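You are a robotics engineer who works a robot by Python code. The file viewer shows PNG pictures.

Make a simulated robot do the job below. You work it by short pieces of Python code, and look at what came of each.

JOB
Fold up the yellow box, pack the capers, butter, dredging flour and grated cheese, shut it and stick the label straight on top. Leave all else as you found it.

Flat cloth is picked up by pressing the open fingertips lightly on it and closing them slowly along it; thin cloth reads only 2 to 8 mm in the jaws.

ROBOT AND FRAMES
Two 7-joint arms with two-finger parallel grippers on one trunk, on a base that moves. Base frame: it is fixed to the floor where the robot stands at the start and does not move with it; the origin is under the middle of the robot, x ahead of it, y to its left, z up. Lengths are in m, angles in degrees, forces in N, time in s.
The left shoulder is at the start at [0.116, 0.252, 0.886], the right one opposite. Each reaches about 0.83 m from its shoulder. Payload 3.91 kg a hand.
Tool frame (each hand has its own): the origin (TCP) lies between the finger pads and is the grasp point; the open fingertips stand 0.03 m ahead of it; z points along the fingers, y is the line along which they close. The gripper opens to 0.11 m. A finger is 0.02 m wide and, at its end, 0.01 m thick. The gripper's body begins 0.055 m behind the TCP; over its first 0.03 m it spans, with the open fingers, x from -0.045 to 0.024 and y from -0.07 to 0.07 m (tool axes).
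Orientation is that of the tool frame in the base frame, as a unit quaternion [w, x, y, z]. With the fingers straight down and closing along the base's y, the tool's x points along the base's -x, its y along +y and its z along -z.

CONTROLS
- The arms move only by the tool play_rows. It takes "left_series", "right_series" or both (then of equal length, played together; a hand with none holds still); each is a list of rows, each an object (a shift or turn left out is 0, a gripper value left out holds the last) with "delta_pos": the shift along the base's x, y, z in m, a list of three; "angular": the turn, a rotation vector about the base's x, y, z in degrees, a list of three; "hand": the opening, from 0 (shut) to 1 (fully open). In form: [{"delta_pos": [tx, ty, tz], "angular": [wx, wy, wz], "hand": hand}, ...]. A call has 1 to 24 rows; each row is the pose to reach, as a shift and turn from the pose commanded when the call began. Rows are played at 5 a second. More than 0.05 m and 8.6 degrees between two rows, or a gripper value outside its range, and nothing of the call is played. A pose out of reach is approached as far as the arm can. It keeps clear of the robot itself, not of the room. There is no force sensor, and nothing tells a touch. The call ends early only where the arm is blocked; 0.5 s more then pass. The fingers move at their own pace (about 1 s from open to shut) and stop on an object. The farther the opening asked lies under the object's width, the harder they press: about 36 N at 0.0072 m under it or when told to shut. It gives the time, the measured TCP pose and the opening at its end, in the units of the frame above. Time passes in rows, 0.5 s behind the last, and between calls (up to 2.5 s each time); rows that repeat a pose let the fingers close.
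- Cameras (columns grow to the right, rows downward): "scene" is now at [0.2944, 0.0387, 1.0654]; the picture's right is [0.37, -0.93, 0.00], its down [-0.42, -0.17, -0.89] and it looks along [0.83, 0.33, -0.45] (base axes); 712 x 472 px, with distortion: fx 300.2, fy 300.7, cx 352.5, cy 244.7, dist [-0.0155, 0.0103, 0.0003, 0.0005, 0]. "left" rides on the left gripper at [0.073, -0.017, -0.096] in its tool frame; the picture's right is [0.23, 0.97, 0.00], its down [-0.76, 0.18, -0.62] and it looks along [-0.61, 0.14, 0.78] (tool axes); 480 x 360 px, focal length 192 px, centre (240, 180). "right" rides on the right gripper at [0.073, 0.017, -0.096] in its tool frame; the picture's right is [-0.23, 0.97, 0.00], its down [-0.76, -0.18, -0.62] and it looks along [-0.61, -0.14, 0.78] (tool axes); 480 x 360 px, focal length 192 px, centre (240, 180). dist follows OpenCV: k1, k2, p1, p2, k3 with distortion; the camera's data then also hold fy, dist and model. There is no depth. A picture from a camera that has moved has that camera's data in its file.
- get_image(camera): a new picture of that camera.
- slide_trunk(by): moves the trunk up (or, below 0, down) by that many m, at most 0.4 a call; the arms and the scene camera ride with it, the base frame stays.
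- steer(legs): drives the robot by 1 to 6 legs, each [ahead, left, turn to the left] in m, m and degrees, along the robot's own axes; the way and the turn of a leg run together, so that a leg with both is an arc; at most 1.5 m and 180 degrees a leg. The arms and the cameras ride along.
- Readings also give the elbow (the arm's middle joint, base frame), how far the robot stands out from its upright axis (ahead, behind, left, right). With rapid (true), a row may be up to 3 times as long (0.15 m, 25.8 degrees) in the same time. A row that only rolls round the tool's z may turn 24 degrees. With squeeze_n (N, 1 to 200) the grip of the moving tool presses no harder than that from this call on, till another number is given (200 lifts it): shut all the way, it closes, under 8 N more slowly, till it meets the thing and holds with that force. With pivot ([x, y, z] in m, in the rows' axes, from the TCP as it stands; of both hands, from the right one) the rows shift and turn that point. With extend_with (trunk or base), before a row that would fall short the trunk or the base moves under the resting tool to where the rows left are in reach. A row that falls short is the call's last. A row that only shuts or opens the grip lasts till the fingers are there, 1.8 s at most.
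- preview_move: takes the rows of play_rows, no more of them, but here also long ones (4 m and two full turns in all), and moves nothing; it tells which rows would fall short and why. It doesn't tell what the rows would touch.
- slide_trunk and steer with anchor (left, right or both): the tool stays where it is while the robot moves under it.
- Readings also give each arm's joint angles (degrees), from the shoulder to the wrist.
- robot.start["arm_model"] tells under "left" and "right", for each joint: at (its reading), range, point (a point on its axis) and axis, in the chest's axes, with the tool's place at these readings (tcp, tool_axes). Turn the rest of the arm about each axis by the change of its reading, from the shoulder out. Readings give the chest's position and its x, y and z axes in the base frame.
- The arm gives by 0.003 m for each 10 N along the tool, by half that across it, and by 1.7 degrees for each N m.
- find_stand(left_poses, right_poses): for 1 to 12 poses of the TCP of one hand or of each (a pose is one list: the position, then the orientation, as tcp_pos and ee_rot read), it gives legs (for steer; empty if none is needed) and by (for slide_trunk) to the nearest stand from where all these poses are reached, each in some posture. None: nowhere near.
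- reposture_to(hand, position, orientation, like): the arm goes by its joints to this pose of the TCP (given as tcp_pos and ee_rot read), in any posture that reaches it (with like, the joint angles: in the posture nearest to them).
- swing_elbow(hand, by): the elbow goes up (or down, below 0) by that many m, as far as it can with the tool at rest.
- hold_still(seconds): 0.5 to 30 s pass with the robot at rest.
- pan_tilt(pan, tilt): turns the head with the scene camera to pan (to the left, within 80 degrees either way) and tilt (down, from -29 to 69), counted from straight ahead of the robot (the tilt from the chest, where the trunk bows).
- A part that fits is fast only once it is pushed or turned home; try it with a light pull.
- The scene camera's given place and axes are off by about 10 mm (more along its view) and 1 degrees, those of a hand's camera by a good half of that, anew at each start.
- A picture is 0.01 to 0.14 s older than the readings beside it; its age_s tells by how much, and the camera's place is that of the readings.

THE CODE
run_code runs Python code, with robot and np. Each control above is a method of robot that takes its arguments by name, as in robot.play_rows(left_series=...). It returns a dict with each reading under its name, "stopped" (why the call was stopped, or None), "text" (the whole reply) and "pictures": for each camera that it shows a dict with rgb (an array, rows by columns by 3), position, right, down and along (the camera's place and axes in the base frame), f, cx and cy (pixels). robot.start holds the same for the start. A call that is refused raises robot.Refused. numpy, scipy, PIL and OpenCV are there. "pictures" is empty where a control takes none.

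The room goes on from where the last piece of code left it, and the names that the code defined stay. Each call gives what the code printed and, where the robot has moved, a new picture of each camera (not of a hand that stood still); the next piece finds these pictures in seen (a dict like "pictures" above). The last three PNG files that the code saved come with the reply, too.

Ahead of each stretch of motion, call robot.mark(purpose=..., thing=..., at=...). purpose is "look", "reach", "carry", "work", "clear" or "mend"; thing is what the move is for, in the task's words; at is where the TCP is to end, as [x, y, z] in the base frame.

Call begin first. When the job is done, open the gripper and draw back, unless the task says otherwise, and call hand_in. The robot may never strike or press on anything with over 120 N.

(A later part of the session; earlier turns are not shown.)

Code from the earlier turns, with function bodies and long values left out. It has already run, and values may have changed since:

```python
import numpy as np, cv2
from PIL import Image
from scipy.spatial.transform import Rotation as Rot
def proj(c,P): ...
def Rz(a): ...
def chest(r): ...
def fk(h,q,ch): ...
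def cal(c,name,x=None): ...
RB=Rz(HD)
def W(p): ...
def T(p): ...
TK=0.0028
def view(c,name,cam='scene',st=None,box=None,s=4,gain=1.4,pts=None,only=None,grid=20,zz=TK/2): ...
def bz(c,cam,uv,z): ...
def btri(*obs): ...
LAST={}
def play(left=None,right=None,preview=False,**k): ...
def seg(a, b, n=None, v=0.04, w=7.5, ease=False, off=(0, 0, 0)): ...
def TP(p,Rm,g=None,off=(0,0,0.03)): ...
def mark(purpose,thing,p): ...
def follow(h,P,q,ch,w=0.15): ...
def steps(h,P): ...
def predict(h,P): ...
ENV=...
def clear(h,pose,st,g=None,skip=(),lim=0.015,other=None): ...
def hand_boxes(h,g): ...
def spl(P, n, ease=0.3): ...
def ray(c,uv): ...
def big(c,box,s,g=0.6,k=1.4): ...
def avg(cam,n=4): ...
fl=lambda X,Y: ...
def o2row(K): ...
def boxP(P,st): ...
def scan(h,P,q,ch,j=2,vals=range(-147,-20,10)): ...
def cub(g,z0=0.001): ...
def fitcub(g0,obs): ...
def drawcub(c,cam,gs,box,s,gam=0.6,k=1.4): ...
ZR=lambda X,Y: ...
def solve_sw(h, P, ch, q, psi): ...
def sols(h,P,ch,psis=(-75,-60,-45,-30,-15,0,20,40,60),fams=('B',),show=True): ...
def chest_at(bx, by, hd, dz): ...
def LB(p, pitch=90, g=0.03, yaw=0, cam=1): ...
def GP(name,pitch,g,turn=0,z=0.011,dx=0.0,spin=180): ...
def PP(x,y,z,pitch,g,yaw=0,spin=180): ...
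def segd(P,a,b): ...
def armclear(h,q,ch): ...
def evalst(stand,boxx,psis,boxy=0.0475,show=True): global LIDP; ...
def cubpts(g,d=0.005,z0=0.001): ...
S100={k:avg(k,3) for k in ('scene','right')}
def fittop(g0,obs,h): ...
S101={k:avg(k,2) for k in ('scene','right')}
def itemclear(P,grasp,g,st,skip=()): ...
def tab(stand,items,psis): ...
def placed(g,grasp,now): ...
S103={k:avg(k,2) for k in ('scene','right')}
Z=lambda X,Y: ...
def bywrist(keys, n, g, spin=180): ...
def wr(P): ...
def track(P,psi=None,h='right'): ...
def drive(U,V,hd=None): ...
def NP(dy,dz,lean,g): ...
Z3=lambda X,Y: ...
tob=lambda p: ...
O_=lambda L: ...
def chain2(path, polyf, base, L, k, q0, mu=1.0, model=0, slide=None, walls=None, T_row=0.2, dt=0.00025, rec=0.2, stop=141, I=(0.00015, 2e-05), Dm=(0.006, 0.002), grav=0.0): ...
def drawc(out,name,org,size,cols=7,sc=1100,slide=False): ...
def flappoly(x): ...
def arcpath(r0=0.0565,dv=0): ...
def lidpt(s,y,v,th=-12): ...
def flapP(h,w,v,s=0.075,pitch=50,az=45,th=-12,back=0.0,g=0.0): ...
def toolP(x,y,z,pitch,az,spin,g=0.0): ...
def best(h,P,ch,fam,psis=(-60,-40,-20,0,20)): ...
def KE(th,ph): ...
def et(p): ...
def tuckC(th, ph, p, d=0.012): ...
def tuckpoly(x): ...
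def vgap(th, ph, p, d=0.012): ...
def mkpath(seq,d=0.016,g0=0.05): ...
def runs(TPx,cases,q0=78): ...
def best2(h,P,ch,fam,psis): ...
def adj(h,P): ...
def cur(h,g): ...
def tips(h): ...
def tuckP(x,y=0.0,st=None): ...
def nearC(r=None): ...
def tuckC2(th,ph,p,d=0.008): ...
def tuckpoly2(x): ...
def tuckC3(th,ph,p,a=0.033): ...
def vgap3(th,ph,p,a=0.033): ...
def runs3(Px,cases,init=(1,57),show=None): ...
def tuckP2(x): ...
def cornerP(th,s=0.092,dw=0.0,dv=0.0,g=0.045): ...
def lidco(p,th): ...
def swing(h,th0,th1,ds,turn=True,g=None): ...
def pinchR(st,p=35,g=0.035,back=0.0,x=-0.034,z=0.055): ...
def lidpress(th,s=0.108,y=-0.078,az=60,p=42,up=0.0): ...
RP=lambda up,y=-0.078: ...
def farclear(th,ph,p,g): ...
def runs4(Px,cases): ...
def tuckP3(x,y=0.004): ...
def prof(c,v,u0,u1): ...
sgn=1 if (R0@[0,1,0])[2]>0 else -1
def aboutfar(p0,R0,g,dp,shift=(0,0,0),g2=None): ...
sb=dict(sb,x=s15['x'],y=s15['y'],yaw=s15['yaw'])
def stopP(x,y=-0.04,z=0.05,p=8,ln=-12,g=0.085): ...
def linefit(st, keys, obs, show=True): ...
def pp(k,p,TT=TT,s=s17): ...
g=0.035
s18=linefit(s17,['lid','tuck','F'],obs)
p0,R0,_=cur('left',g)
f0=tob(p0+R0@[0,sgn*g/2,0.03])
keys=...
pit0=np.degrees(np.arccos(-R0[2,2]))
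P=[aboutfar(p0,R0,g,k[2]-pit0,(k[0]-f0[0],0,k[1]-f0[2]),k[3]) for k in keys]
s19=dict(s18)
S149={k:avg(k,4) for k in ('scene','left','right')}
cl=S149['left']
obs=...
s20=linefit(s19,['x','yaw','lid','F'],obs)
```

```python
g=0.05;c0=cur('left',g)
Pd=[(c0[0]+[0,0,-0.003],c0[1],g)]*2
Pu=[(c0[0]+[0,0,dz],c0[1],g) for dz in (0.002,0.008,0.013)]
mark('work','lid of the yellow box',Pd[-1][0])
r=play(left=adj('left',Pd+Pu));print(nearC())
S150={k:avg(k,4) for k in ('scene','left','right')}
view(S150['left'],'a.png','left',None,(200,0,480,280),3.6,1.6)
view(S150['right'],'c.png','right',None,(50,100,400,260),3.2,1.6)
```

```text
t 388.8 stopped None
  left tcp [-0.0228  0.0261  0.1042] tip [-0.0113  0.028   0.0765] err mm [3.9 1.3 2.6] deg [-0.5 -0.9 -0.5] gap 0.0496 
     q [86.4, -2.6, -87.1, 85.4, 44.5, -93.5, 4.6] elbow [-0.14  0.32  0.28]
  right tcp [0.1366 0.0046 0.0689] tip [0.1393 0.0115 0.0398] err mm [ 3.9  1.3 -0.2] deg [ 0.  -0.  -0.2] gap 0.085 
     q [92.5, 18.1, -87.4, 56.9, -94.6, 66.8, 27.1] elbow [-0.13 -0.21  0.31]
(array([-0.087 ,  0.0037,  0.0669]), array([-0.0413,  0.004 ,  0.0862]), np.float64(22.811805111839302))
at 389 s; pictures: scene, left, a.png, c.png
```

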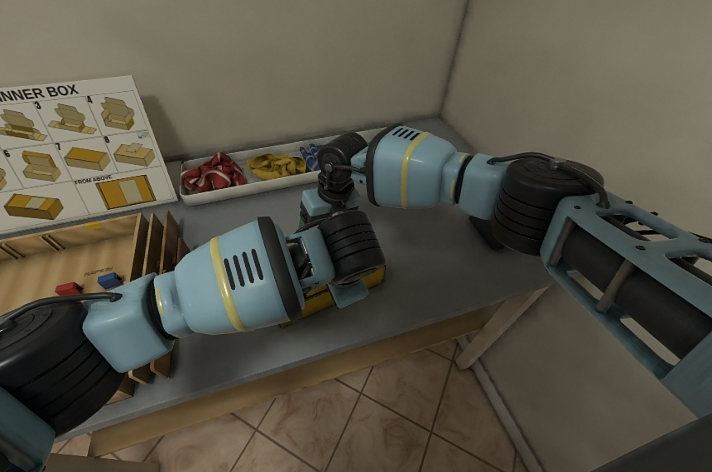

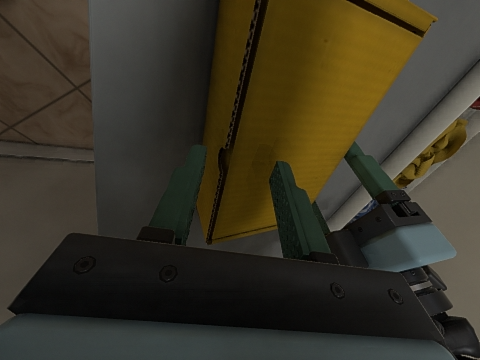

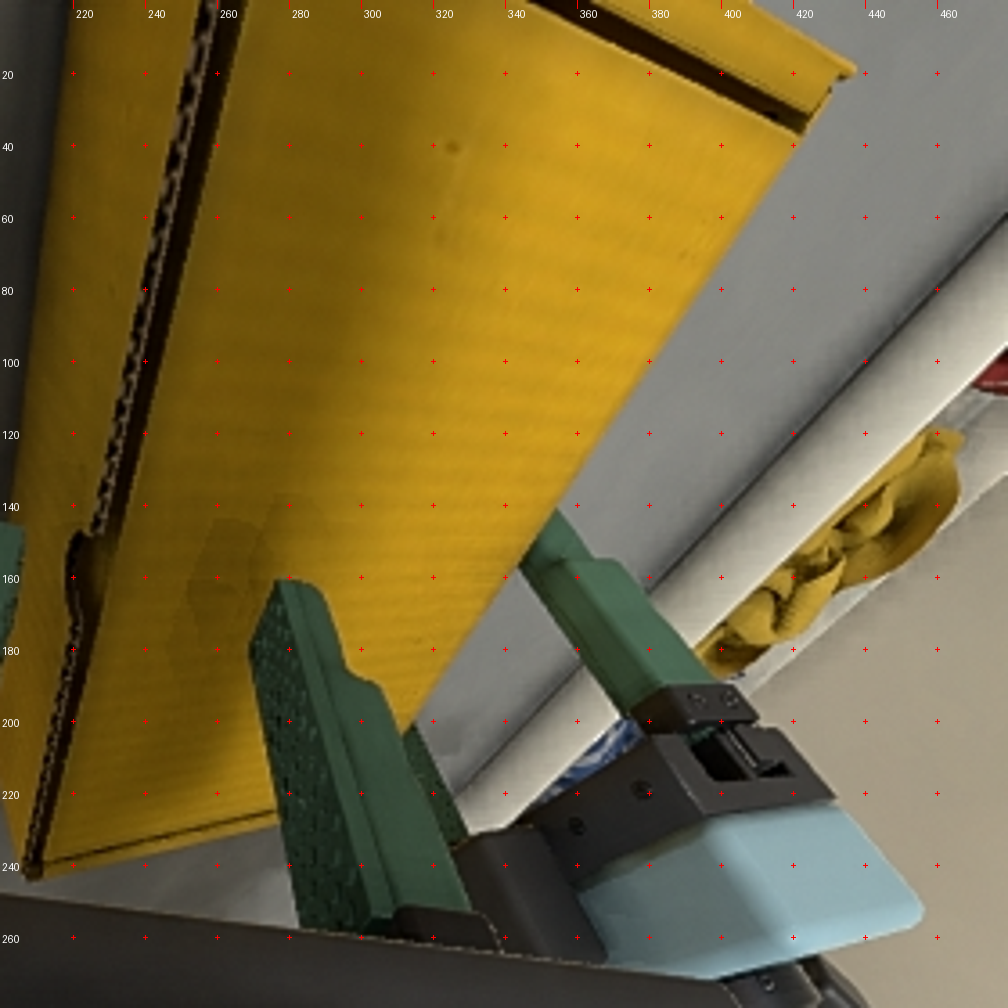

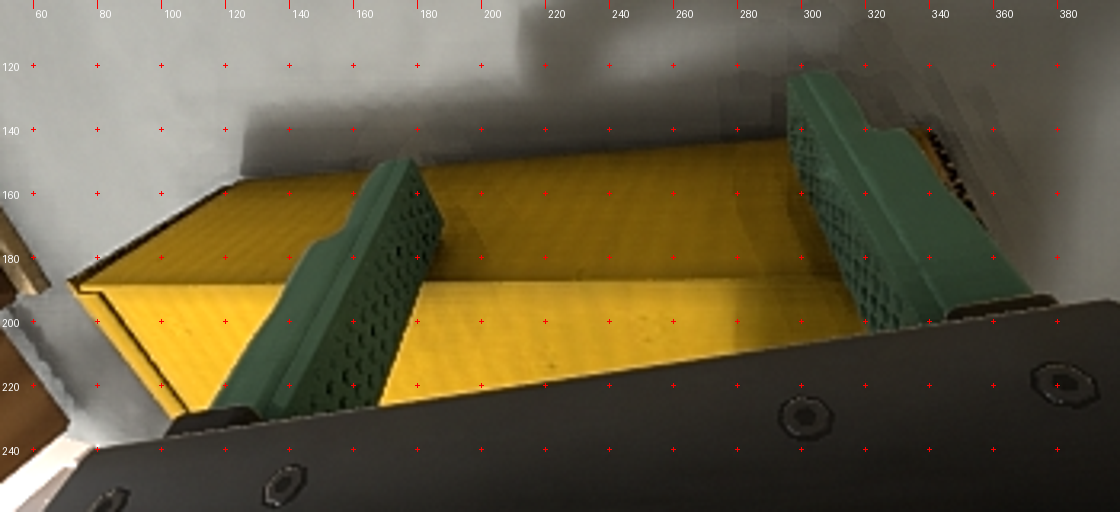

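```python
for n in ('S100','S101','S103'):
    S=globals()[n];print(n,list(S.keys()),T(cal(S['right'],'right')['position']).round(3))
big(S100['right'],(0,0,480,360),2.2,0.7,1.3).save('a.png')
big(S103['right'],(0,0,480,360),2.2,0.7,1.3).save('b.png')
big(S150['scene'],(0,60,200,240),5,0.8,1.3).save('c.png')
print({k:(v.min(0).round(3),v.max(0).round(3)) for k,v in ENV.items()})
print(hand_boxes('right',0.02))
```

```text
S100 ['scene', 'right'] [-0.078 -0.487  0.27 ]
S101 ['scene', 'right'] [-0.015 -0.505  0.155]
S103 ['scene', 'right'] [ 0.069 -0.408  0.268]
{'disp': (array([ 0.008, -0.495,  0.   ]), array([ 0.119, -0.373,  0.076])), 'rack': (array([-0.08 ,  0.297,  0.   ]), array([0.26 , 0.4  , 0.075])), 'label': (array([-0.025, -0.479,  0.071]), array([ 0.094, -0.398,  0.075])), 'wall': (array([-0.4  , -0.553,  0.   ]), array([ 0.592, -0.553,  0.392])), 'tray': (array([ 0.385, -0.38 ,  0.   ]), array([ 0.55 , -0.2  ,  0.035]))}
{'f-tip': array([[-0.0097,  0.0097],
       [-0.0195, -0.01  ],
       [ 0.008 ,  0.03  ]]), 'f-': array([[-0.0105,  0.0105],
       [-0.025 , -0.01  ],
       [-0.045 ,  0.008 ]]), 'f-car': array([[-0.018,  0.018],
       [-0.026, -0.01 ],
       [-0.075, -0.043]]), 'f+tip': array([[-0.0097,  0.0097],
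       [ 0.01  ,  0.0195],
       [ 0.008 ,  0.03  ]]), 'f+': array([[-0.0105,  0.0105],
       [ 0.01  ,  0.025 ],
       [-0.045 ,  0.008 ]]), 'f+car': array([[-0.018,  0.018],
       [ 0.01 ,  0.026],
       [-0.075, -0.043]]), 'rail': array([[-0.045,  0.024],
       [-0.058,  0.058],
       [-0.08 , -0.055]]), 'house': array([[-0.045,  0.026],
       [-0.058,  0.058],
       [-0.113, -0.08 ]]), 'wrist': array([[-0.04 ,  0.04 ],
       [-0.04 ,  0.04 ],
       [-0.235, -0.113]]), 'cam': array([[ 0.058,  0.105],
       [-0.003,  0.037],
       [-0.13 , -0.082]]), 'brk': array([[ 0.02,  0.07],
       [-0.02,  0.02],
       [-0.14, -0.11]]), 'plug': array([[-0.066, -0.04 ],
       [-0.025,  0.025],
       [-0.165, -0.115]]), 'w2': array([[-0.055,  0.055],
       [-0.055,  0.055],
       [-0.245, -0.15 ]])}
at 389 s; pictures: a.png, b.png, c.png
```

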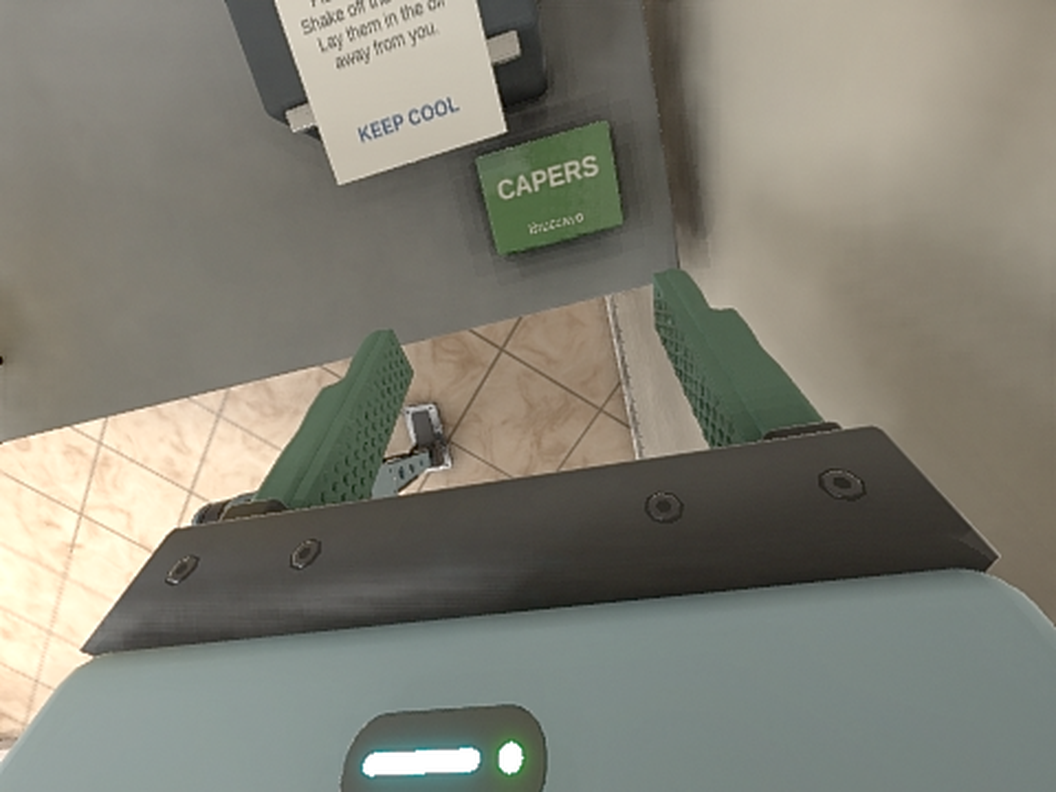

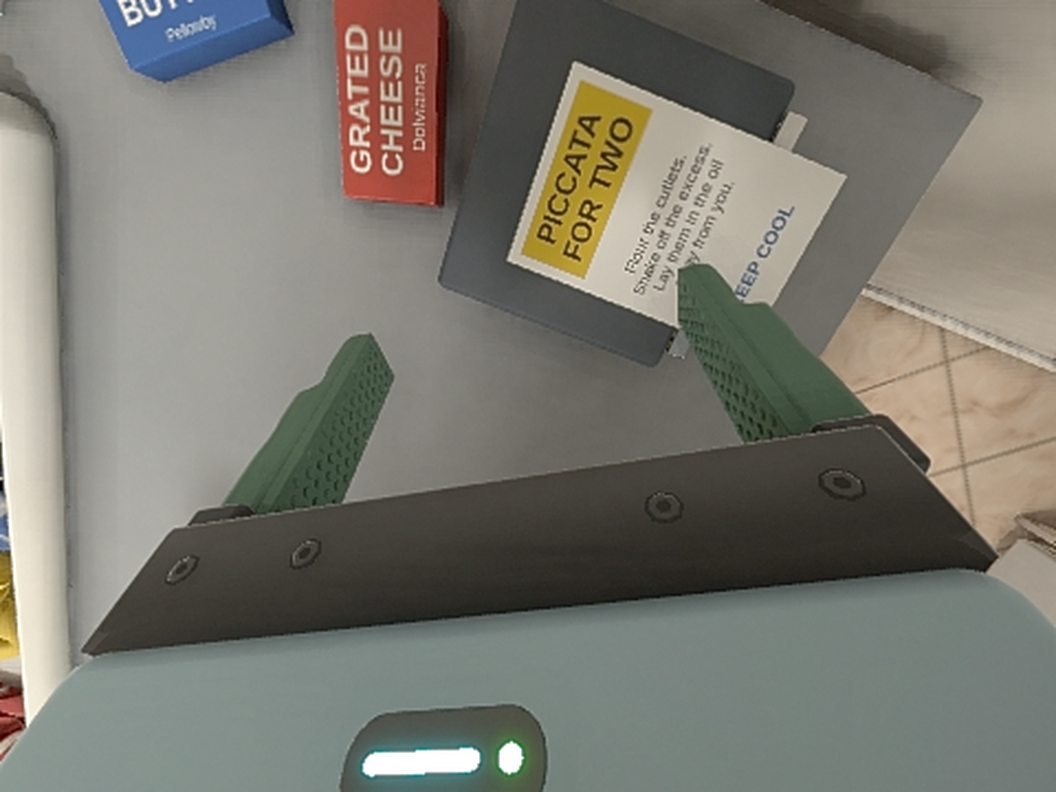

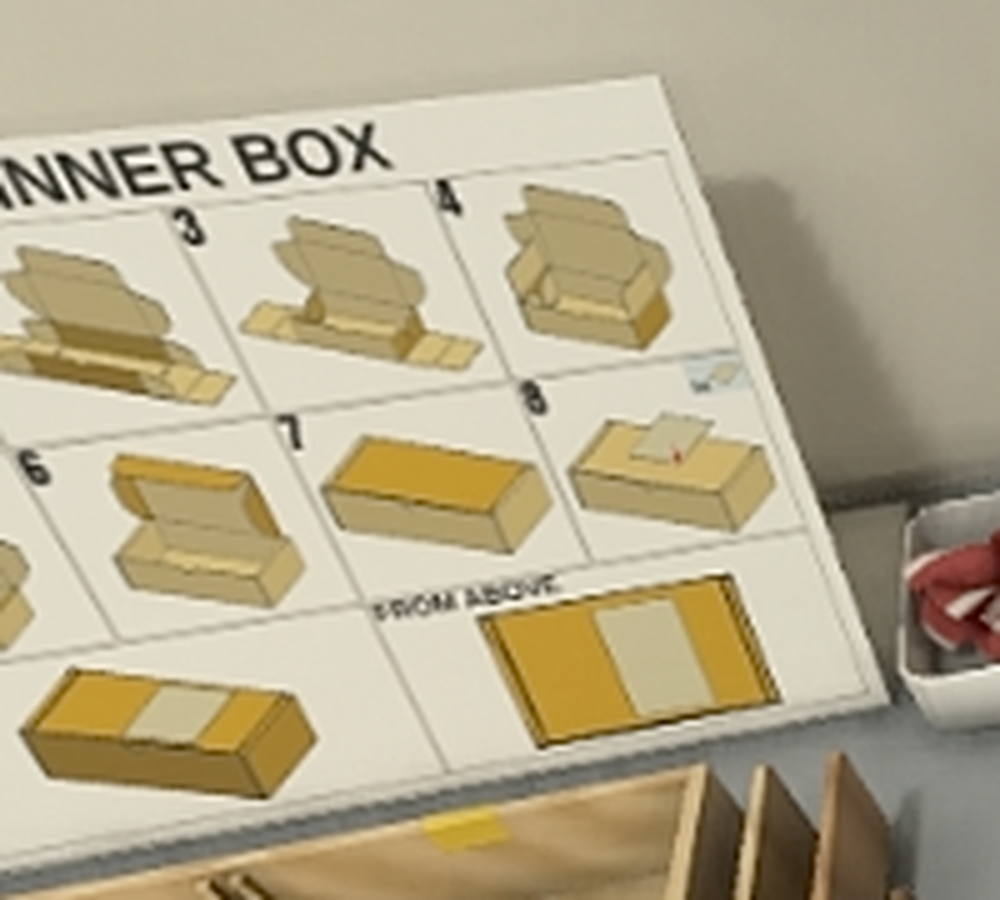

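```python
import cv2
names=[n for n in globals() if n[0]=='S' and n[1:].isdigit()]
# find where the sheet's top view projects, via a rough 3D point
c=S150['scene'];cc=cal(c,'scene')
d=ray(cc,(125,193));d=d if not isinstance(d,tuple) else d[-1]
for t in (0.8,0.9,1.0): print(T(cc['position']+t*d).round(3))
big(avg('scene',8),(80,165,170,220),12,0.8,1.3).save('a.png')
```

```text
[0.29  0.391 0.134]
[0.365 0.43  0.08 ]
[0.44  0.469 0.027]
at 389 s; pictures: a.png
```

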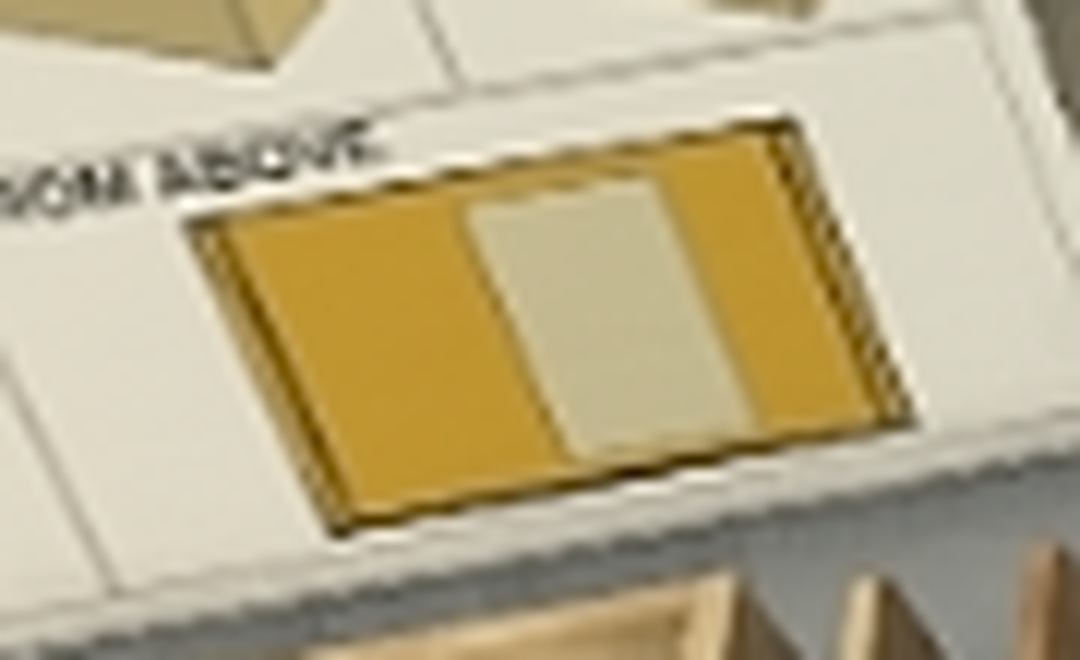

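```python
c=avg('scene',10)
z2p=lambda P:np.array(P,float)/12+[80,165]-0.5
src=z2p([(182,222),(797,115),(922,424),(335,540)]).astype(np.float32)
Wd,Hd=0.2356,0.1406;k=4000;m=0.03
dst=np.float32([(m*k,m*k),((m+Wd)*k,m*k),((m+Wd)*k,(m+Hd)*k),(m*k,(m+Hd)*k)])
Hm=cv2.getPerspectiveTransform(src,dst)
im=cv2.warpPerspective(c['rgb'].astype(np.float32),Hm,(int((Wd+2*m)*k),int((Hd+2*m)*k)),flags=cv2.INTER_CUBIC)
Image.fromarray(np.clip(im*1.4,0,255).astype(np.uint8)).save('a.png')
L=cv2.perspectiveTransform(z2p([(460,205),(660,172),(765,428),(570,465),(640,472)]).astype(np.float32)[None],Hm)[0]/k-m-[Wd/2,Hd/2]
print(L.round(4))
big(c,(0,180,80,230),12,0.8,1.3).save('b.png')
big(c,(95,125,165,175),14,0.8,1.3).save('c.png')
```

```text
[[-0.0187 -0.0577]
 [ 0.0584 -0.0568]
 [ 0.0572  0.0587]
 [-0.0211  0.0582]
 [ 0.0035  0.067 ]]
at 389 s; pictures: a.png, b.png, c.png
```

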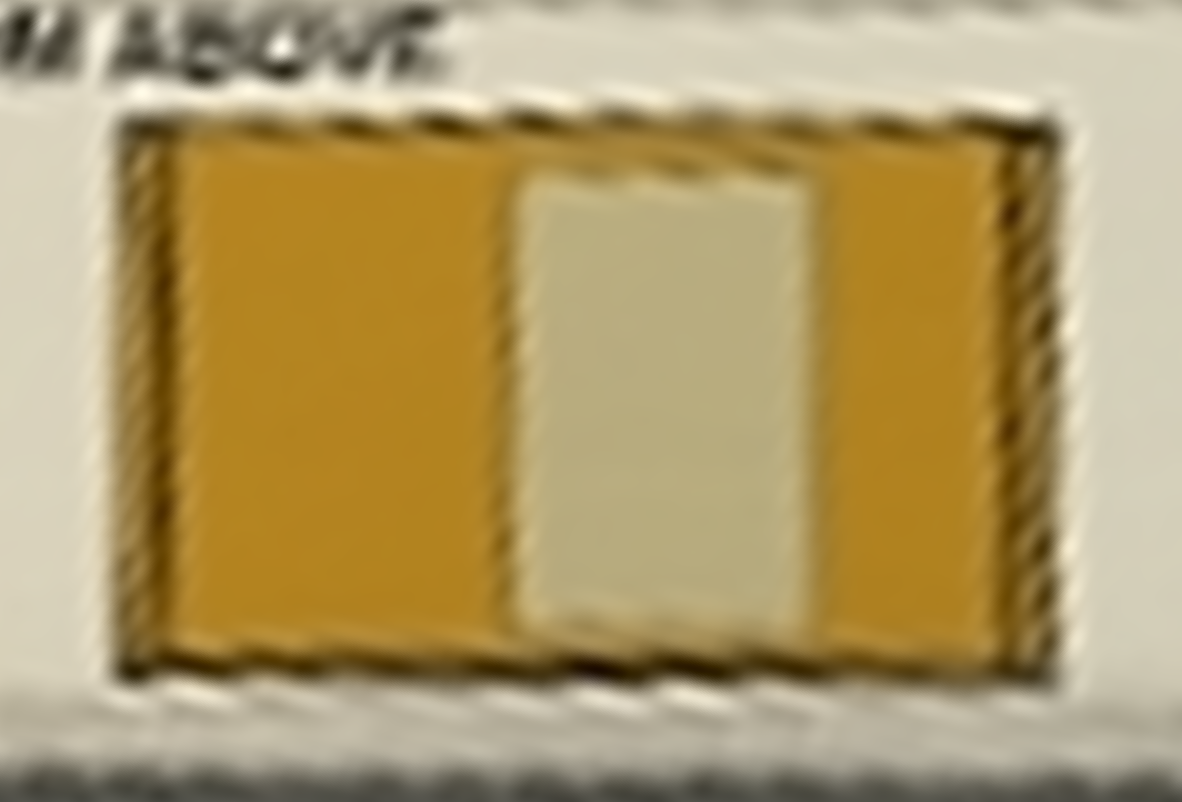

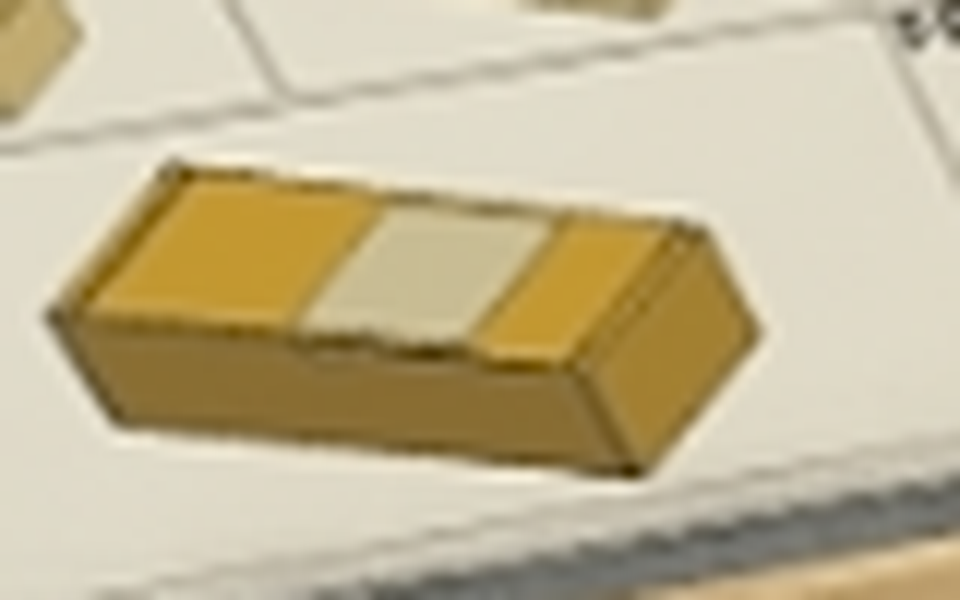

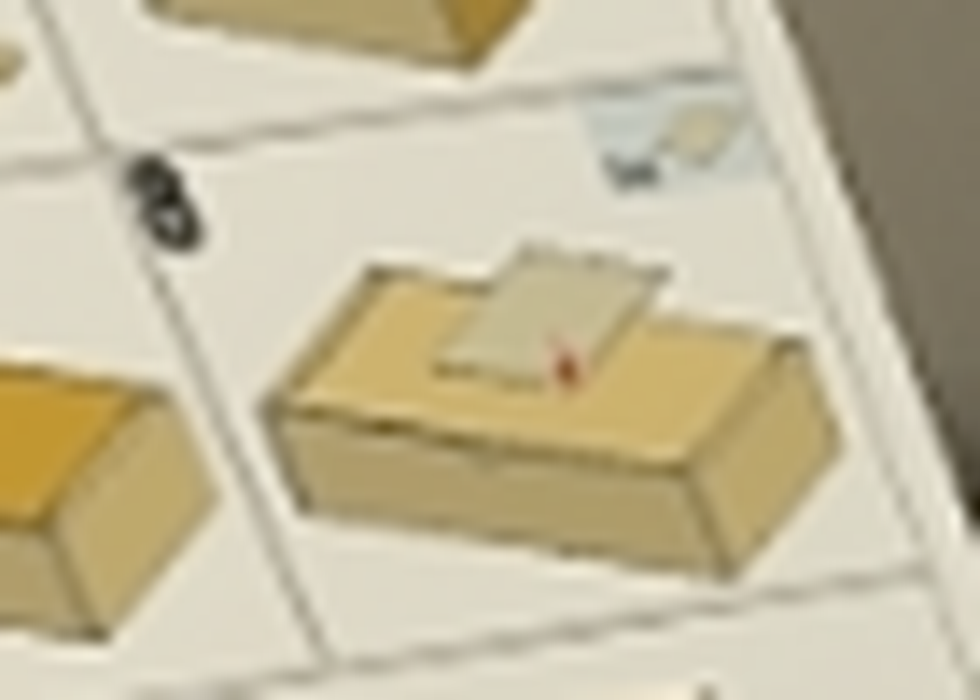

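```python
view(S101['right'],'a.png','right',None,(0,0,300,200),3.8,1.2)
view(S100['right'],'b.png','right',None,(90,0,270,110),6,1.2,grid=10)
view(S103['right'],'c.png','right',None,(190,0,400,180),5.2,1.2,grid=10)
for n in names:
    S=globals()[n]
    if isinstance(S,dict):
        for cam in ('right','left'):
            if cam in S and isinstance(S[cam],dict) and 'position' in S[cam]:
                try:
                    cc=cal(S[cam],cam);P=W(np.array([-0.02,-0.43,0.073]));d=(P-cc['position'])@cc['along'];uv=proj(cc,P)[0]
                    if 0<d<0.3 and 0<uv[0]<480 and 0<uv[1]<250: print(n,cam,round(d,3),uv.round(),T(cc['position']).round(3))
                except Exception as e: pass
```

```text
S100 right 0.18 [187.  72.] [-0.078 -0.487  0.27 ]
S101 right 0.09 [103. 160.] [-0.015 -0.505  0.155]
S103 right 0.18 [354. 126.] [ 0.069 -0.408  0.268]
at 389 s; pictures: a.png, b.png, c.png
```

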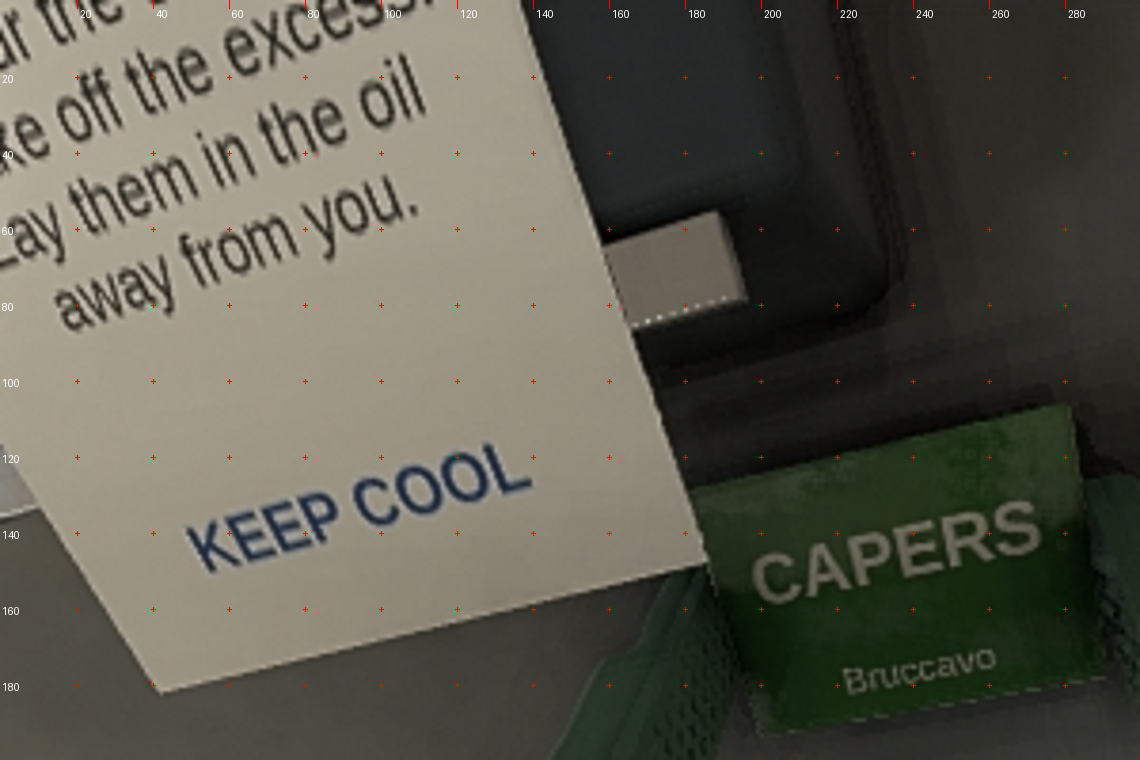

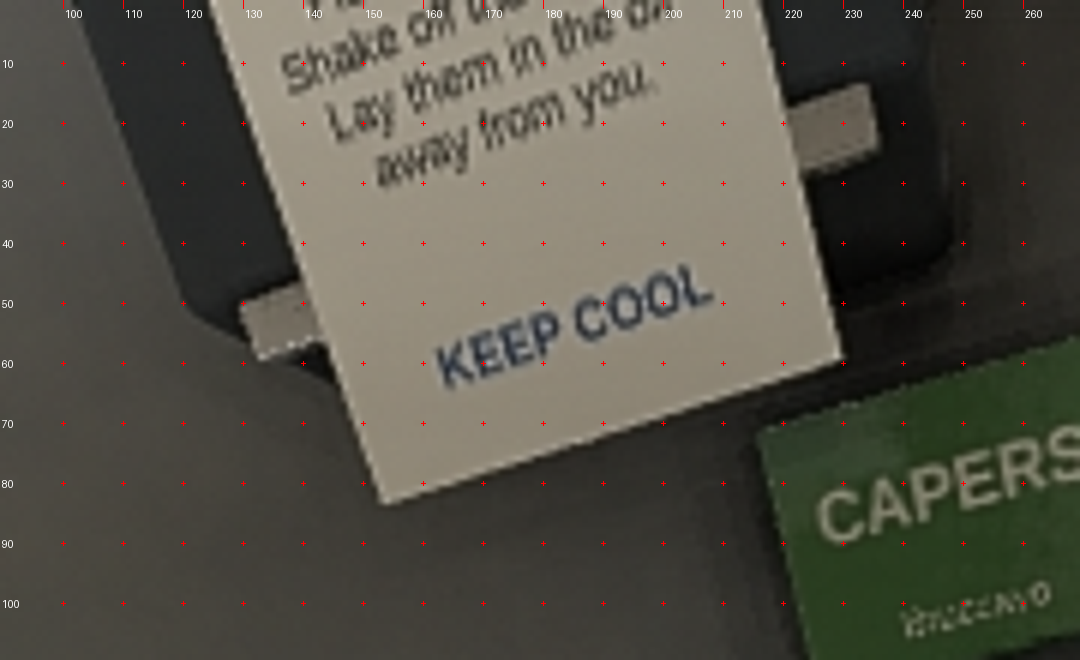

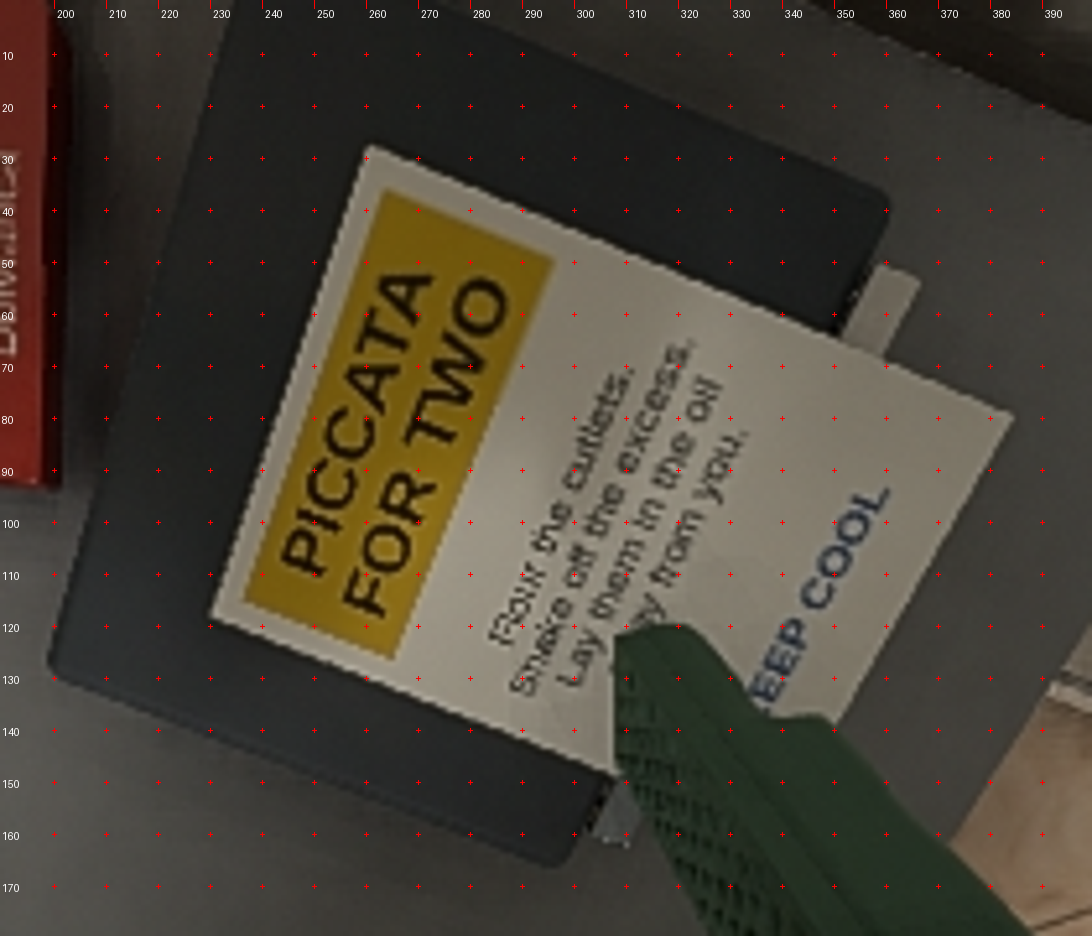

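```python
A,B,C=S100['right'],S101['right'],S103['right']
NL=btri((A,'right',(153.3,83.5)),(B,'right',(41.7,182)));NR=btri((A,'right',(230,58.7)),(B,'right',(186,147.5)),(C,'right',(384.8,79.7)))
print('NL',NL);print('NR',NR)
print('bar R',btri((A,'right',(236,24)),(B,'right',(196.3,78.5)),(C,'right',(366.7,53.7))))
print('bar L',btri((A,'right',(132.5,59.5)),(C,'right',(310,162))))
for z in (0.071,0.073,0.075):
    print(z,'C: FR',bz(C,'right',(260.5,27),z).round(4),'FL',bz(C,'right',(229.7,118),z).round(4),'NR',bz(C,'right',(384.8,79.7),z).round(4))
    print('   B: NL',bz(B,'right',(41.7,182),z).round(4),'NR',bz(B,'right',(186,147.5),z).round(4),'R edge',bz(B,'right',(137,1),z).round(4))
    print('   A: NL',bz(A,'right',(153.3,83.5),z).round(4),'NR',bz(A,'right',(230,58.7),z).round(4),'edges',bz(A,'right',(124.5,0),z).round(4),bz(A,'right',(215.7,0),z).round(4))
```

```text
NL (array([-0.0228, -0.3961,  0.0767]), array([0.0006, 0.0006]))
NR (array([-0.0217, -0.472 ,  0.0758]), array([0.0008, 0.0009, 0.0004]))
bar R (array([ 0.0025, -0.4837,  0.0743]), array([0.0008, 0.0008, 0.0002]))
bar L (array([ 0.002 , -0.3839,  0.0766]), array([0.0004, 0.0004]))
0.071 C: FR [ 0.0931 -0.4721  0.071 ] FL [ 0.0923 -0.3937  0.071 ] NR [-0.0238 -0.4731  0.071 ]
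   B: NL [-0.0238 -0.3888  0.071 ] NR [-0.023  -0.4703  0.071 ] R edge [ 0.032  -0.4694  0.071 ]
   A: NL [-0.0205 -0.393   0.071 ] NR [-0.0195 -0.4717  0.071 ] edges [ 0.0489 -0.3919  0.071 ] [ 0.026  -0.4707  0.071 ]
0.073 C: FR [ 0.0928 -0.4715  0.073 ] FL [ 0.0921 -0.3939  0.073 ] NR [-0.0229 -0.4725  0.073 ]
   B: NL [-0.0236 -0.3916  0.073 ] NR [-0.0228 -0.4711  0.073 ] R edge [ 0.0309 -0.4703  0.073 ]
   A: NL [-0.0211 -0.394   0.073 ] NR [-0.0201 -0.4718  0.073 ] edges [ 0.0476 -0.3929  0.073 ] [ 0.025  -0.4708  0.073 ]
0.075 C: FR [ 0.0926 -0.4708  0.075 ] FL [ 0.0918 -0.394   0.075 ] NR [-0.0219 -0.4718  0.075 ]
   B: NL [-0.0234 -0.3943  0.075 ] NR [-0.0226 -0.4719  0.075 ] R edge [ 0.0298 -0.4711  0.075 ]
   A: NL [-0.0217 -0.3949  0.075 ] NR [-0.0207 -0.472   0.075 ] edges [ 0.0463 -0.3938  0.075 ] [ 0.0239 -0.471   0.075 ]
at 389 s; pictures: none, as the robot has not moved
```

```python
sb.update(x=0.0497,y=0.035,yaw=10.3);Rb=Rz(sb['yaw'])
ch=chest(LAST['r'])
for cam,yw in ((-1,-15),(-1,-25),(1,0),(1,-15)):
    pk=LB([-0.006,-0.4335,0.0755],87,0.03,yw,cam)
    pre=LB(np.array([-0.006,-0.4335,0.0755])-pk[1][:,2]*0.045,87,0.03,yw,cam)
    pl=boxP(LB([-0.039,-0.017,0.087],80,0.0,yw,cam),sb)
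    print('cam',cam,'yaw',yw,clear('right',pk,s19,lim=0.04),'|',clear('right',pre,s19,lim=0.04))
    print('  pre ',best2('right',pre,ch,('A','B'),(-70,-55,-40,-25)))
    print('  plc ',best2('right',pl,ch,('A','B'),(-55,-35,-15,5)))
```

```text
cam -1 yaw -15 disp:f+tip:12 label:f+:9 table:rail:22 | label:f+tip:24
  pre  -70A [2, 3, 38, 108, -104, 21, 28] m26 el[-0.51, -0.19, 0.08]
      -70B [2, 3, 38, 108, 76, -21, -153] m19 el[-0.51, -0.19, 0.08]
      -55A [-5, 13, 30, 108, -109, 9, 41] m36 el[-0.54, -0.24, 0.1]
      -55B [-5, 13, 30, 108, -109, 9, 41] m36 el[-0.54, -0.24, 0.1]
      -40B [-10, 24, 22, 108, -57, -5, -2] m36 el[-0.56, -0.3, 0.13]
      -25B [-15, 35, 15, 108, -76, -17, 25] m36 el[-0.56, -0.35, 0.17]
      -25A [-15, 35, 15, 108, 104, 17, -155] m17 el[-0.56, -0.35, 0.17]
  plc  -55B [35, 22, -61, 112, -52, -73, -13] m32 el[-0.34, -0.25, 0.1]
      -55A [35, 22, -61, 112, 128, 73, 167] m5 el[-0.34, -0.25, 0.1]
      -35B [51, 28, -80, 112, -43, -86, -1] m29 el[-0.27, -0.27, 0.15]
      -15B [69, 27, -101, 112, -33, -96, 13] m19 el[-0.2, -0.27, 0.21]
      -15A [69, 27, -101, 112, 147, 96, -167] m5 el[-0.2, -0.27, 0.21]
      5B [86, 22, -120, 112, -19, -104, 28] m11 el[-0.15, -0.24, 0.27]
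      5A [86, 22, -120, 112, 161, 104, -152] m3 el[-0.15, -0.24, 0.27]
cam -1 yaw -25 disp:f+tip:11 label:f+:9 table:rail:22 | label:f+tip:20 table:rail:24
  pre  -70B [0, 4, 30, 111, 10, -9, -87] m27 el[-0.52, -0.19, 0.08]
      -55B [-5, 15, 21, 111, -45, -14, -23] m33 el[-0.54, -0.25, 0.1]
      -55A [-5, 15, 21, 111, 135, 14, 157] m15 el[-0.54, -0.25, 0.1]
      -40B [-9, 26, 14, 111, -60, -24, 1] m33 el[-0.55, -0.3, 0.13]
      -25B [-12, 38, 6, 111, -63, -36, 13] m33 el[-0.54, -0.36, 0.17]
      -25A [-12, 38, 6, 111, 117, 36, -167] m5 el[-0.54, -0.36, 0.17]
  plc  -55B [39, 17, -66, 107, -53, -86, -10] m29 el[-0.31, -0.22, 0.11]
      -55A [39, 17, -66, 107, 127, 86, 170] m2 el[-0.31, -0.22, 0.11]
      -35B [55, 21, -84, 107, -41, -98, 2] m17 el[-0.25, -0.24, 0.15]
      -15B [72, 21, -103, 107, -27, -108, 16] m7 el[-0.19, -0.23, 0.21]
      -15A [72, 21, -103, 107, 153, 108, -164] m7 el[-0.19, -0.23, 0.21]
      5B [87, 15, -120, 107, -10, -113, 33] m2 el[-0.14, -0.2, 0.27]
cam 1 yaw 0 disp:f-tip:15 label:f-tip:10 table:rail:22 | label:f-tip:28
  pre  -70B [6, 8, 48, 100, 93, -44, 13] m31 el[-0.49, -0.22, 0.08]
      -70A [6, 8, 48, 100, -87, 44, -167] m5 el[-0.49, -0.22, 0.08]
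      -55B [-1, 16, 39, 100, 105, -33, 10] m39 el[-0.53, -0.26, 0.1]
      -55A [-1, 16, 39, 100, -75, 33, -170] m2 el[-0.53, -0.26, 0.1]
      -40B [-8, 25, 31, 100, 123, -22, -1] m41 el[-0.55, -0.3, 0.13]
      -25A [-14, 35, 24, 100, -18, 14, 148] m24 el[-0.56, -0.35, 0.17]
      -25B [-14, 35, 24, 100, 162, -14, -32] m2 el[-0.56, -0.35, 0.17]
  plc  -55B [27, 27, -50, 116, -45, -50, 160] m12 el[-0.38, -0.28, 0.11]
      -55A [27, 27, -50, 116, 135, 50, -20] m28 el[-0.38, -0.28, 0.11]
      -35A [43, 36, -71, 116, 136, 63, -5] m28 el[-0.31, -0.32, 0.15]
      -15B [64, 38, -94, 116, -40, -74, -171] m1 el[-0.24, -0.32, 0.2]
      -15A [64, 38, -94, 116, 140, 74, 9] m24 el[-0.24, -0.32, 0.2]
      5B [83, 33, -117, 116, -32, -85, -157] m15 el[-0.18, -0.3, 0.27]
      5A [83, 33, -117, 116, 148, 85, 23] m16 el[-0.18, -0.3, 0.27]
cam 1 yaw -15 disp:f-tip:12 label:f-:9 table:rail:22 | label:f-tip:24
  pre  -70B [2, 3, 38, 108, 76, -21, 28] m26 el[-0.51, -0.19, 0.08]
      -70A [2, 3, 38, 108, -104, 21, -152] m20 el[-0.51, -0.19, 0.08]
      -55B [-5, 13, 30, 108, 71, -9, 41] m36 el[-0.54, -0.24, 0.1]
      -55A [-5, 13, 30, 108, -109, 9, -139] m33 el[-0.54, -0.24, 0.1]
      -40A [-10, 24, 22, 108, 123, 5, -2] m36 el[-0.56, -0.3, 0.13]
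      -25A [-15, 35, 15, 108, 104, 17, 25] m36 el[-0.56, -0.35, 0.17]
      -25B [-15, 35, 15, 108, -76, -17, -155] m17 el[-0.56, -0.35, 0.17]
  plc  -55B [35, 22, -61, 112, -52, -73, 167] m5 el[-0.34, -0.25, 0.1]
      -55A [35, 22, -61, 112, 128, 73, -13] m32 el[-0.34, -0.25, 0.1]
      -35A [51, 28, -80, 112, 137, 86, -1] m27 el[-0.27, -0.27, 0.15]
      -15B [69, 27, -101, 112, -33, -96, -167] m5 el[-0.2, -0.27, 0.21]
      -15A [69, 27, -101, 112, 147, 96, 13] m17 el[-0.2, -0.27, 0.21]
      5B [86, 22, -120, 112, -19, -104, -152] m11 el[-0.15, -0.24, 0.27]
      5A [86, 22, -120, 112, 160, 104, 28] m4 el[-0.15, -0.24, 0.27]
at 389 s; pictures: none, as the robot has not moved
```

```python
s21=dict(s19);s21.update(x=sb['x'],y=sb['y'],yaw=sb['yaw'],lid=90,tuck=90,F=89)
c0=cur('right',0.085)
up=(c0[0]+[0.006,-0.03,0.085],c0[1],0.04)
q0=np.array(LAST['r']['right_joint angles']);Q,e,mg,stp=follow('right',seg(c0,up,n=4),q0,ch,w=0.05);qu=Q[-1];print(qu.round())
YW=-17
mid=LB([-0.085,-0.405,0.125],78,0.03,YW,-1)
o=sols('right',mid,ch,psis=(-30,-20,-10),fams=('B',))
qm=o[1][2]
for t in np.linspace(0,1,13):
    q=qu+(qm-qu)*t;p,Rm,Pj=fk('right',q,ch);p=T(p);Rm=RB.T@Rm;Pj=T(Pj)
    print(round(t,2),'tip',(p+Rm[:,2]*.03).round(3),'pitch',round(np.degrees(np.arccos(-Rm[2,2]))),'el',Pj[3].round(2),'wr',Pj[5].round(2),clear('right',(p,Rm,0.04),s21,lim=0.05,other=cur('left',0.05)))
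```

```text
[100.  24. -86.  63. -90.  74.  28.]
-30 B [-22.  30.  26. 127. -10. -24. -40.] mg 17 elbow [-0.6  -0.33  0.17] wrist [-0.29 -0.34  0.17]
-20 B [-26.  38.  23. 127. -25. -27. -20.] mg 17 elbow [-0.6  -0.36  0.2 ] wrist [-0.29 -0.34  0.17]
-10 B [-30.  46.  21. 127. -35. -31.  -3.] mg 17 elbow [-0.59 -0.4   0.24] wrist [-0.29 -0.34  0.17]
0.0 tip [ 0.147 -0.018  0.125] pitch 14 el [-0.13 -0.25  0.36] wr [ 0.13 -0.07  0.34] B:f+tip:48 lid:f+tip:47 sR:f+tip:49 dR:f+tip:49
0.08 tip [0.11 0.05 0.1 ] pitch 31 el [-0.14 -0.25  0.31] wr [ 0.1  -0.06  0.29] B:f+tip:16 lid:f+tip:12 OTHER:plug:34
0.17 tip [0.083 0.097 0.1  ] pitch 48 el [-0.16 -0.26  0.26] wr [ 0.08 -0.07  0.25] B:f+tip:17 lid:f+tip:5 OTHER:plug:0
0.25 tip [0.069 0.117 0.115] pitch 64 el [-0.19 -0.27  0.22] wr [ 0.05 -0.08  0.21] F:rail:49 B:f+tip:32 lid:f+tip:14 tuck:rail:40 sL:f+tip:45 iL:f+tip:44 dL:f+tip:42 OTHER:plug:-9
0.33 tip [0.067 0.11  0.133] pitch 77 el [-0.23 -0.28  0.18] wr [ 0.02 -0.1   0.18] F:house:32 B:f+tip:46 lid:rail:14 tuck:house:24 dL:f+tip:50 oR:w2:49 sR:w2:46 iR:w2:47 dR:w2:43 OTHER:house:-15
0.42 tip [0.074 0.076 0.146] pitch 87 el [-0.27 -0.29  0.15] wr [-0.01 -0.13  0.16] F:house:21 lid:rail:14 tuck:rail:16 eFR:w2:34 oR:w2:31 sR:house:28 iR:house:29 dR:house:25 OTHER:rail:-12
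0.5 tip [0.08  0.022 0.15 ] pitch 93 el [-0.32 -0.3   0.13] wr [-0.05 -0.16  0.14] F:house:15 lid:house:10 tuck:house:11 eFR:house:18 eBR:rail:44 oR:house:15 sR:house:14 iR:house:15 dR:house:11 OTHER:rail:6
0.58 tip [ 0.079 -0.049  0.146] pitch 96 el [-0.37 -0.31  0.12] wr [-0.09 -0.19  0.12] F:rail:11 lid:rail:8 tuck:rail:10 eFR:rail:14 oR:rail:10 sR:rail:9 iR:rail:12 dR:rail:12
0.67 tip [ 0.067 -0.127  0.135] pitch 95 el [-0.42 -0.32  0.12] wr [-0.13 -0.23  0.12] F:rail:41 eFR:rail:42 oR:rail:41 sR:rail:44 iR:rail:48
0.75 tip [ 0.042 -0.207  0.124] pitch 92 el [-0.47 -0.33  0.13] wr [-0.17 -0.26  0.12] 
0.83 tip [ 0.006 -0.283  0.117] pitch 87 el [-0.52 -0.34  0.15] wr [-0.21 -0.3   0.13] 
0.92 tip [-0.038 -0.35   0.117] pitch 83 el [-0.56 -0.35  0.17] wr [-0.25 -0.32  0.15] label:f+tip:47
1.0 tip [-0.085 -0.405  0.125] pitch 78 el [-0.6  -0.36  0.2 ] wr [-0.29 -0.34  0.17]
at 389 s; pictures: none, as the robot has not moved
```

```python
def slerpR(Ra,Rb_,t): return Rot.from_rotvec(Rot.from_matrix(Rb_@Ra.T).as_rotvec()*t).as_matrix()@Ra
pk=LB([-0.006,-0.4335,0.0755],86,0.03,YW,-1)
pre=(pk[0]-pk[1][:,2]*0.05+[0,0,0.0],pk[1],0.03)
k1=TP([0.147,-0.005,0.10],c0[1],0.07)
k2=TP([0.125,-0.10,0.15],slerpR(c0[1],pk[1],0.2),0.04)
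k3=TP([0.04,-0.27,0.17],slerpR(c0[1],pk[1],0.55),0.03)
k4=TP([-0.05,-0.385,0.125],slerpR(c0[1],pk[1],0.88),0.03)
PR=spl([c0,k1,k2,k3,k4,pre],22,0.2)
print(np.degrees(np.linalg.norm(Rot.from_matrix(pk[1]@c0[1].T).as_rotvec())))
Q,e,mg,stp=follow('right',PR,q0,ch,w=0.05)
for x,q in zip(PR,Q):
    Pj=T(fk('right',q,ch)[2]);print(q.round().astype(int),Pj[3].round(2),clear('right',x,s21,lim=0.03,other=cur('left',0.05)))
```

```text
127.08314421214895
[ 95  19 -87  58 -93  69  27] [-0.12 -0.22  0.33] B:f-tip:6 lid:f-tip:7 eBR:f+:15 oR:f+:17 sR:f+:13 iR:f+:13 dR:f+:10
[ 97  20 -87  59 -92  71  27] [-0.12 -0.23  0.34] B:f+tip:12 lid:f+tip:12 eBR:f+tip:23 oR:f+tip:25 sR:f+tip:21 iR:f+tip:20 dR:f+tip:17
[ 98  22 -87  61 -91  72  28] [-0.12 -0.24  0.35] B:f+tip:25 lid:f+tip:24 sR:f+tip:28 iR:f+tip:29 dR:f+tip:26
[ 99  26 -86  67 -92  71  31] [-0.13 -0.26  0.35] 
[ 99  34 -85  76 -93  67  37] [-0.15 -0.3   0.36] 
[ 98  41 -84  84 -96  62  44] [-0.17 -0.34  0.36] 
[ 96  48 -83  91 -99  57  51] [-0.2  -0.37  0.35] 
[  94   54  -81   97 -102   52   56] [-0.22 -0.4   0.35] 
[  91   60  -80  102 -106   47   62] [-0.25 -0.42  0.35] 
[  87   66  -78  107 -110   42   68] [-0.28 -0.44  0.35] 
[  83   72  -77  111 -116   36   75] [-0.31 -0.45  0.36] 
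[  78   78  -74  115 -123   30   85] [-0.34 -0.46  0.36] 
[  71   83  -71  118 -136   25   99] [-0.37 -0.47  0.37] 
[  62   87  -66  120 -157   20  123] [-0.4  -0.48  0.38] 
[  84   92  -93  124 -164   21  155] [-0.42 -0.48  0.4 ] 
[ 156  113 -147  126 -164   21  122] [-0.49 -0.46  0.31] 
[ 162  132 -147  126 -152   23   98] [-0.54 -0.41  0.22] 
[ 165  146 -147  125 -143   23   81] [-0.56 -0.35  0.17] 
[ 165  147 -147  123 -149   18   87] [-0.57 -0.35  0.17] 
[ 167  147 -147  121 -157   15   94] [-0.56 -0.35  0.16] 
[ 170  147 -147  118 -163   12   98] [-0.55 -0.35  0.16] label:f+tip:28
[ 170  147 -147  115 -164    9   97] [-0.54 -0.35  0.16] label:f+tip:28
at 389 s; pictures: none, as the robot has not moved
```

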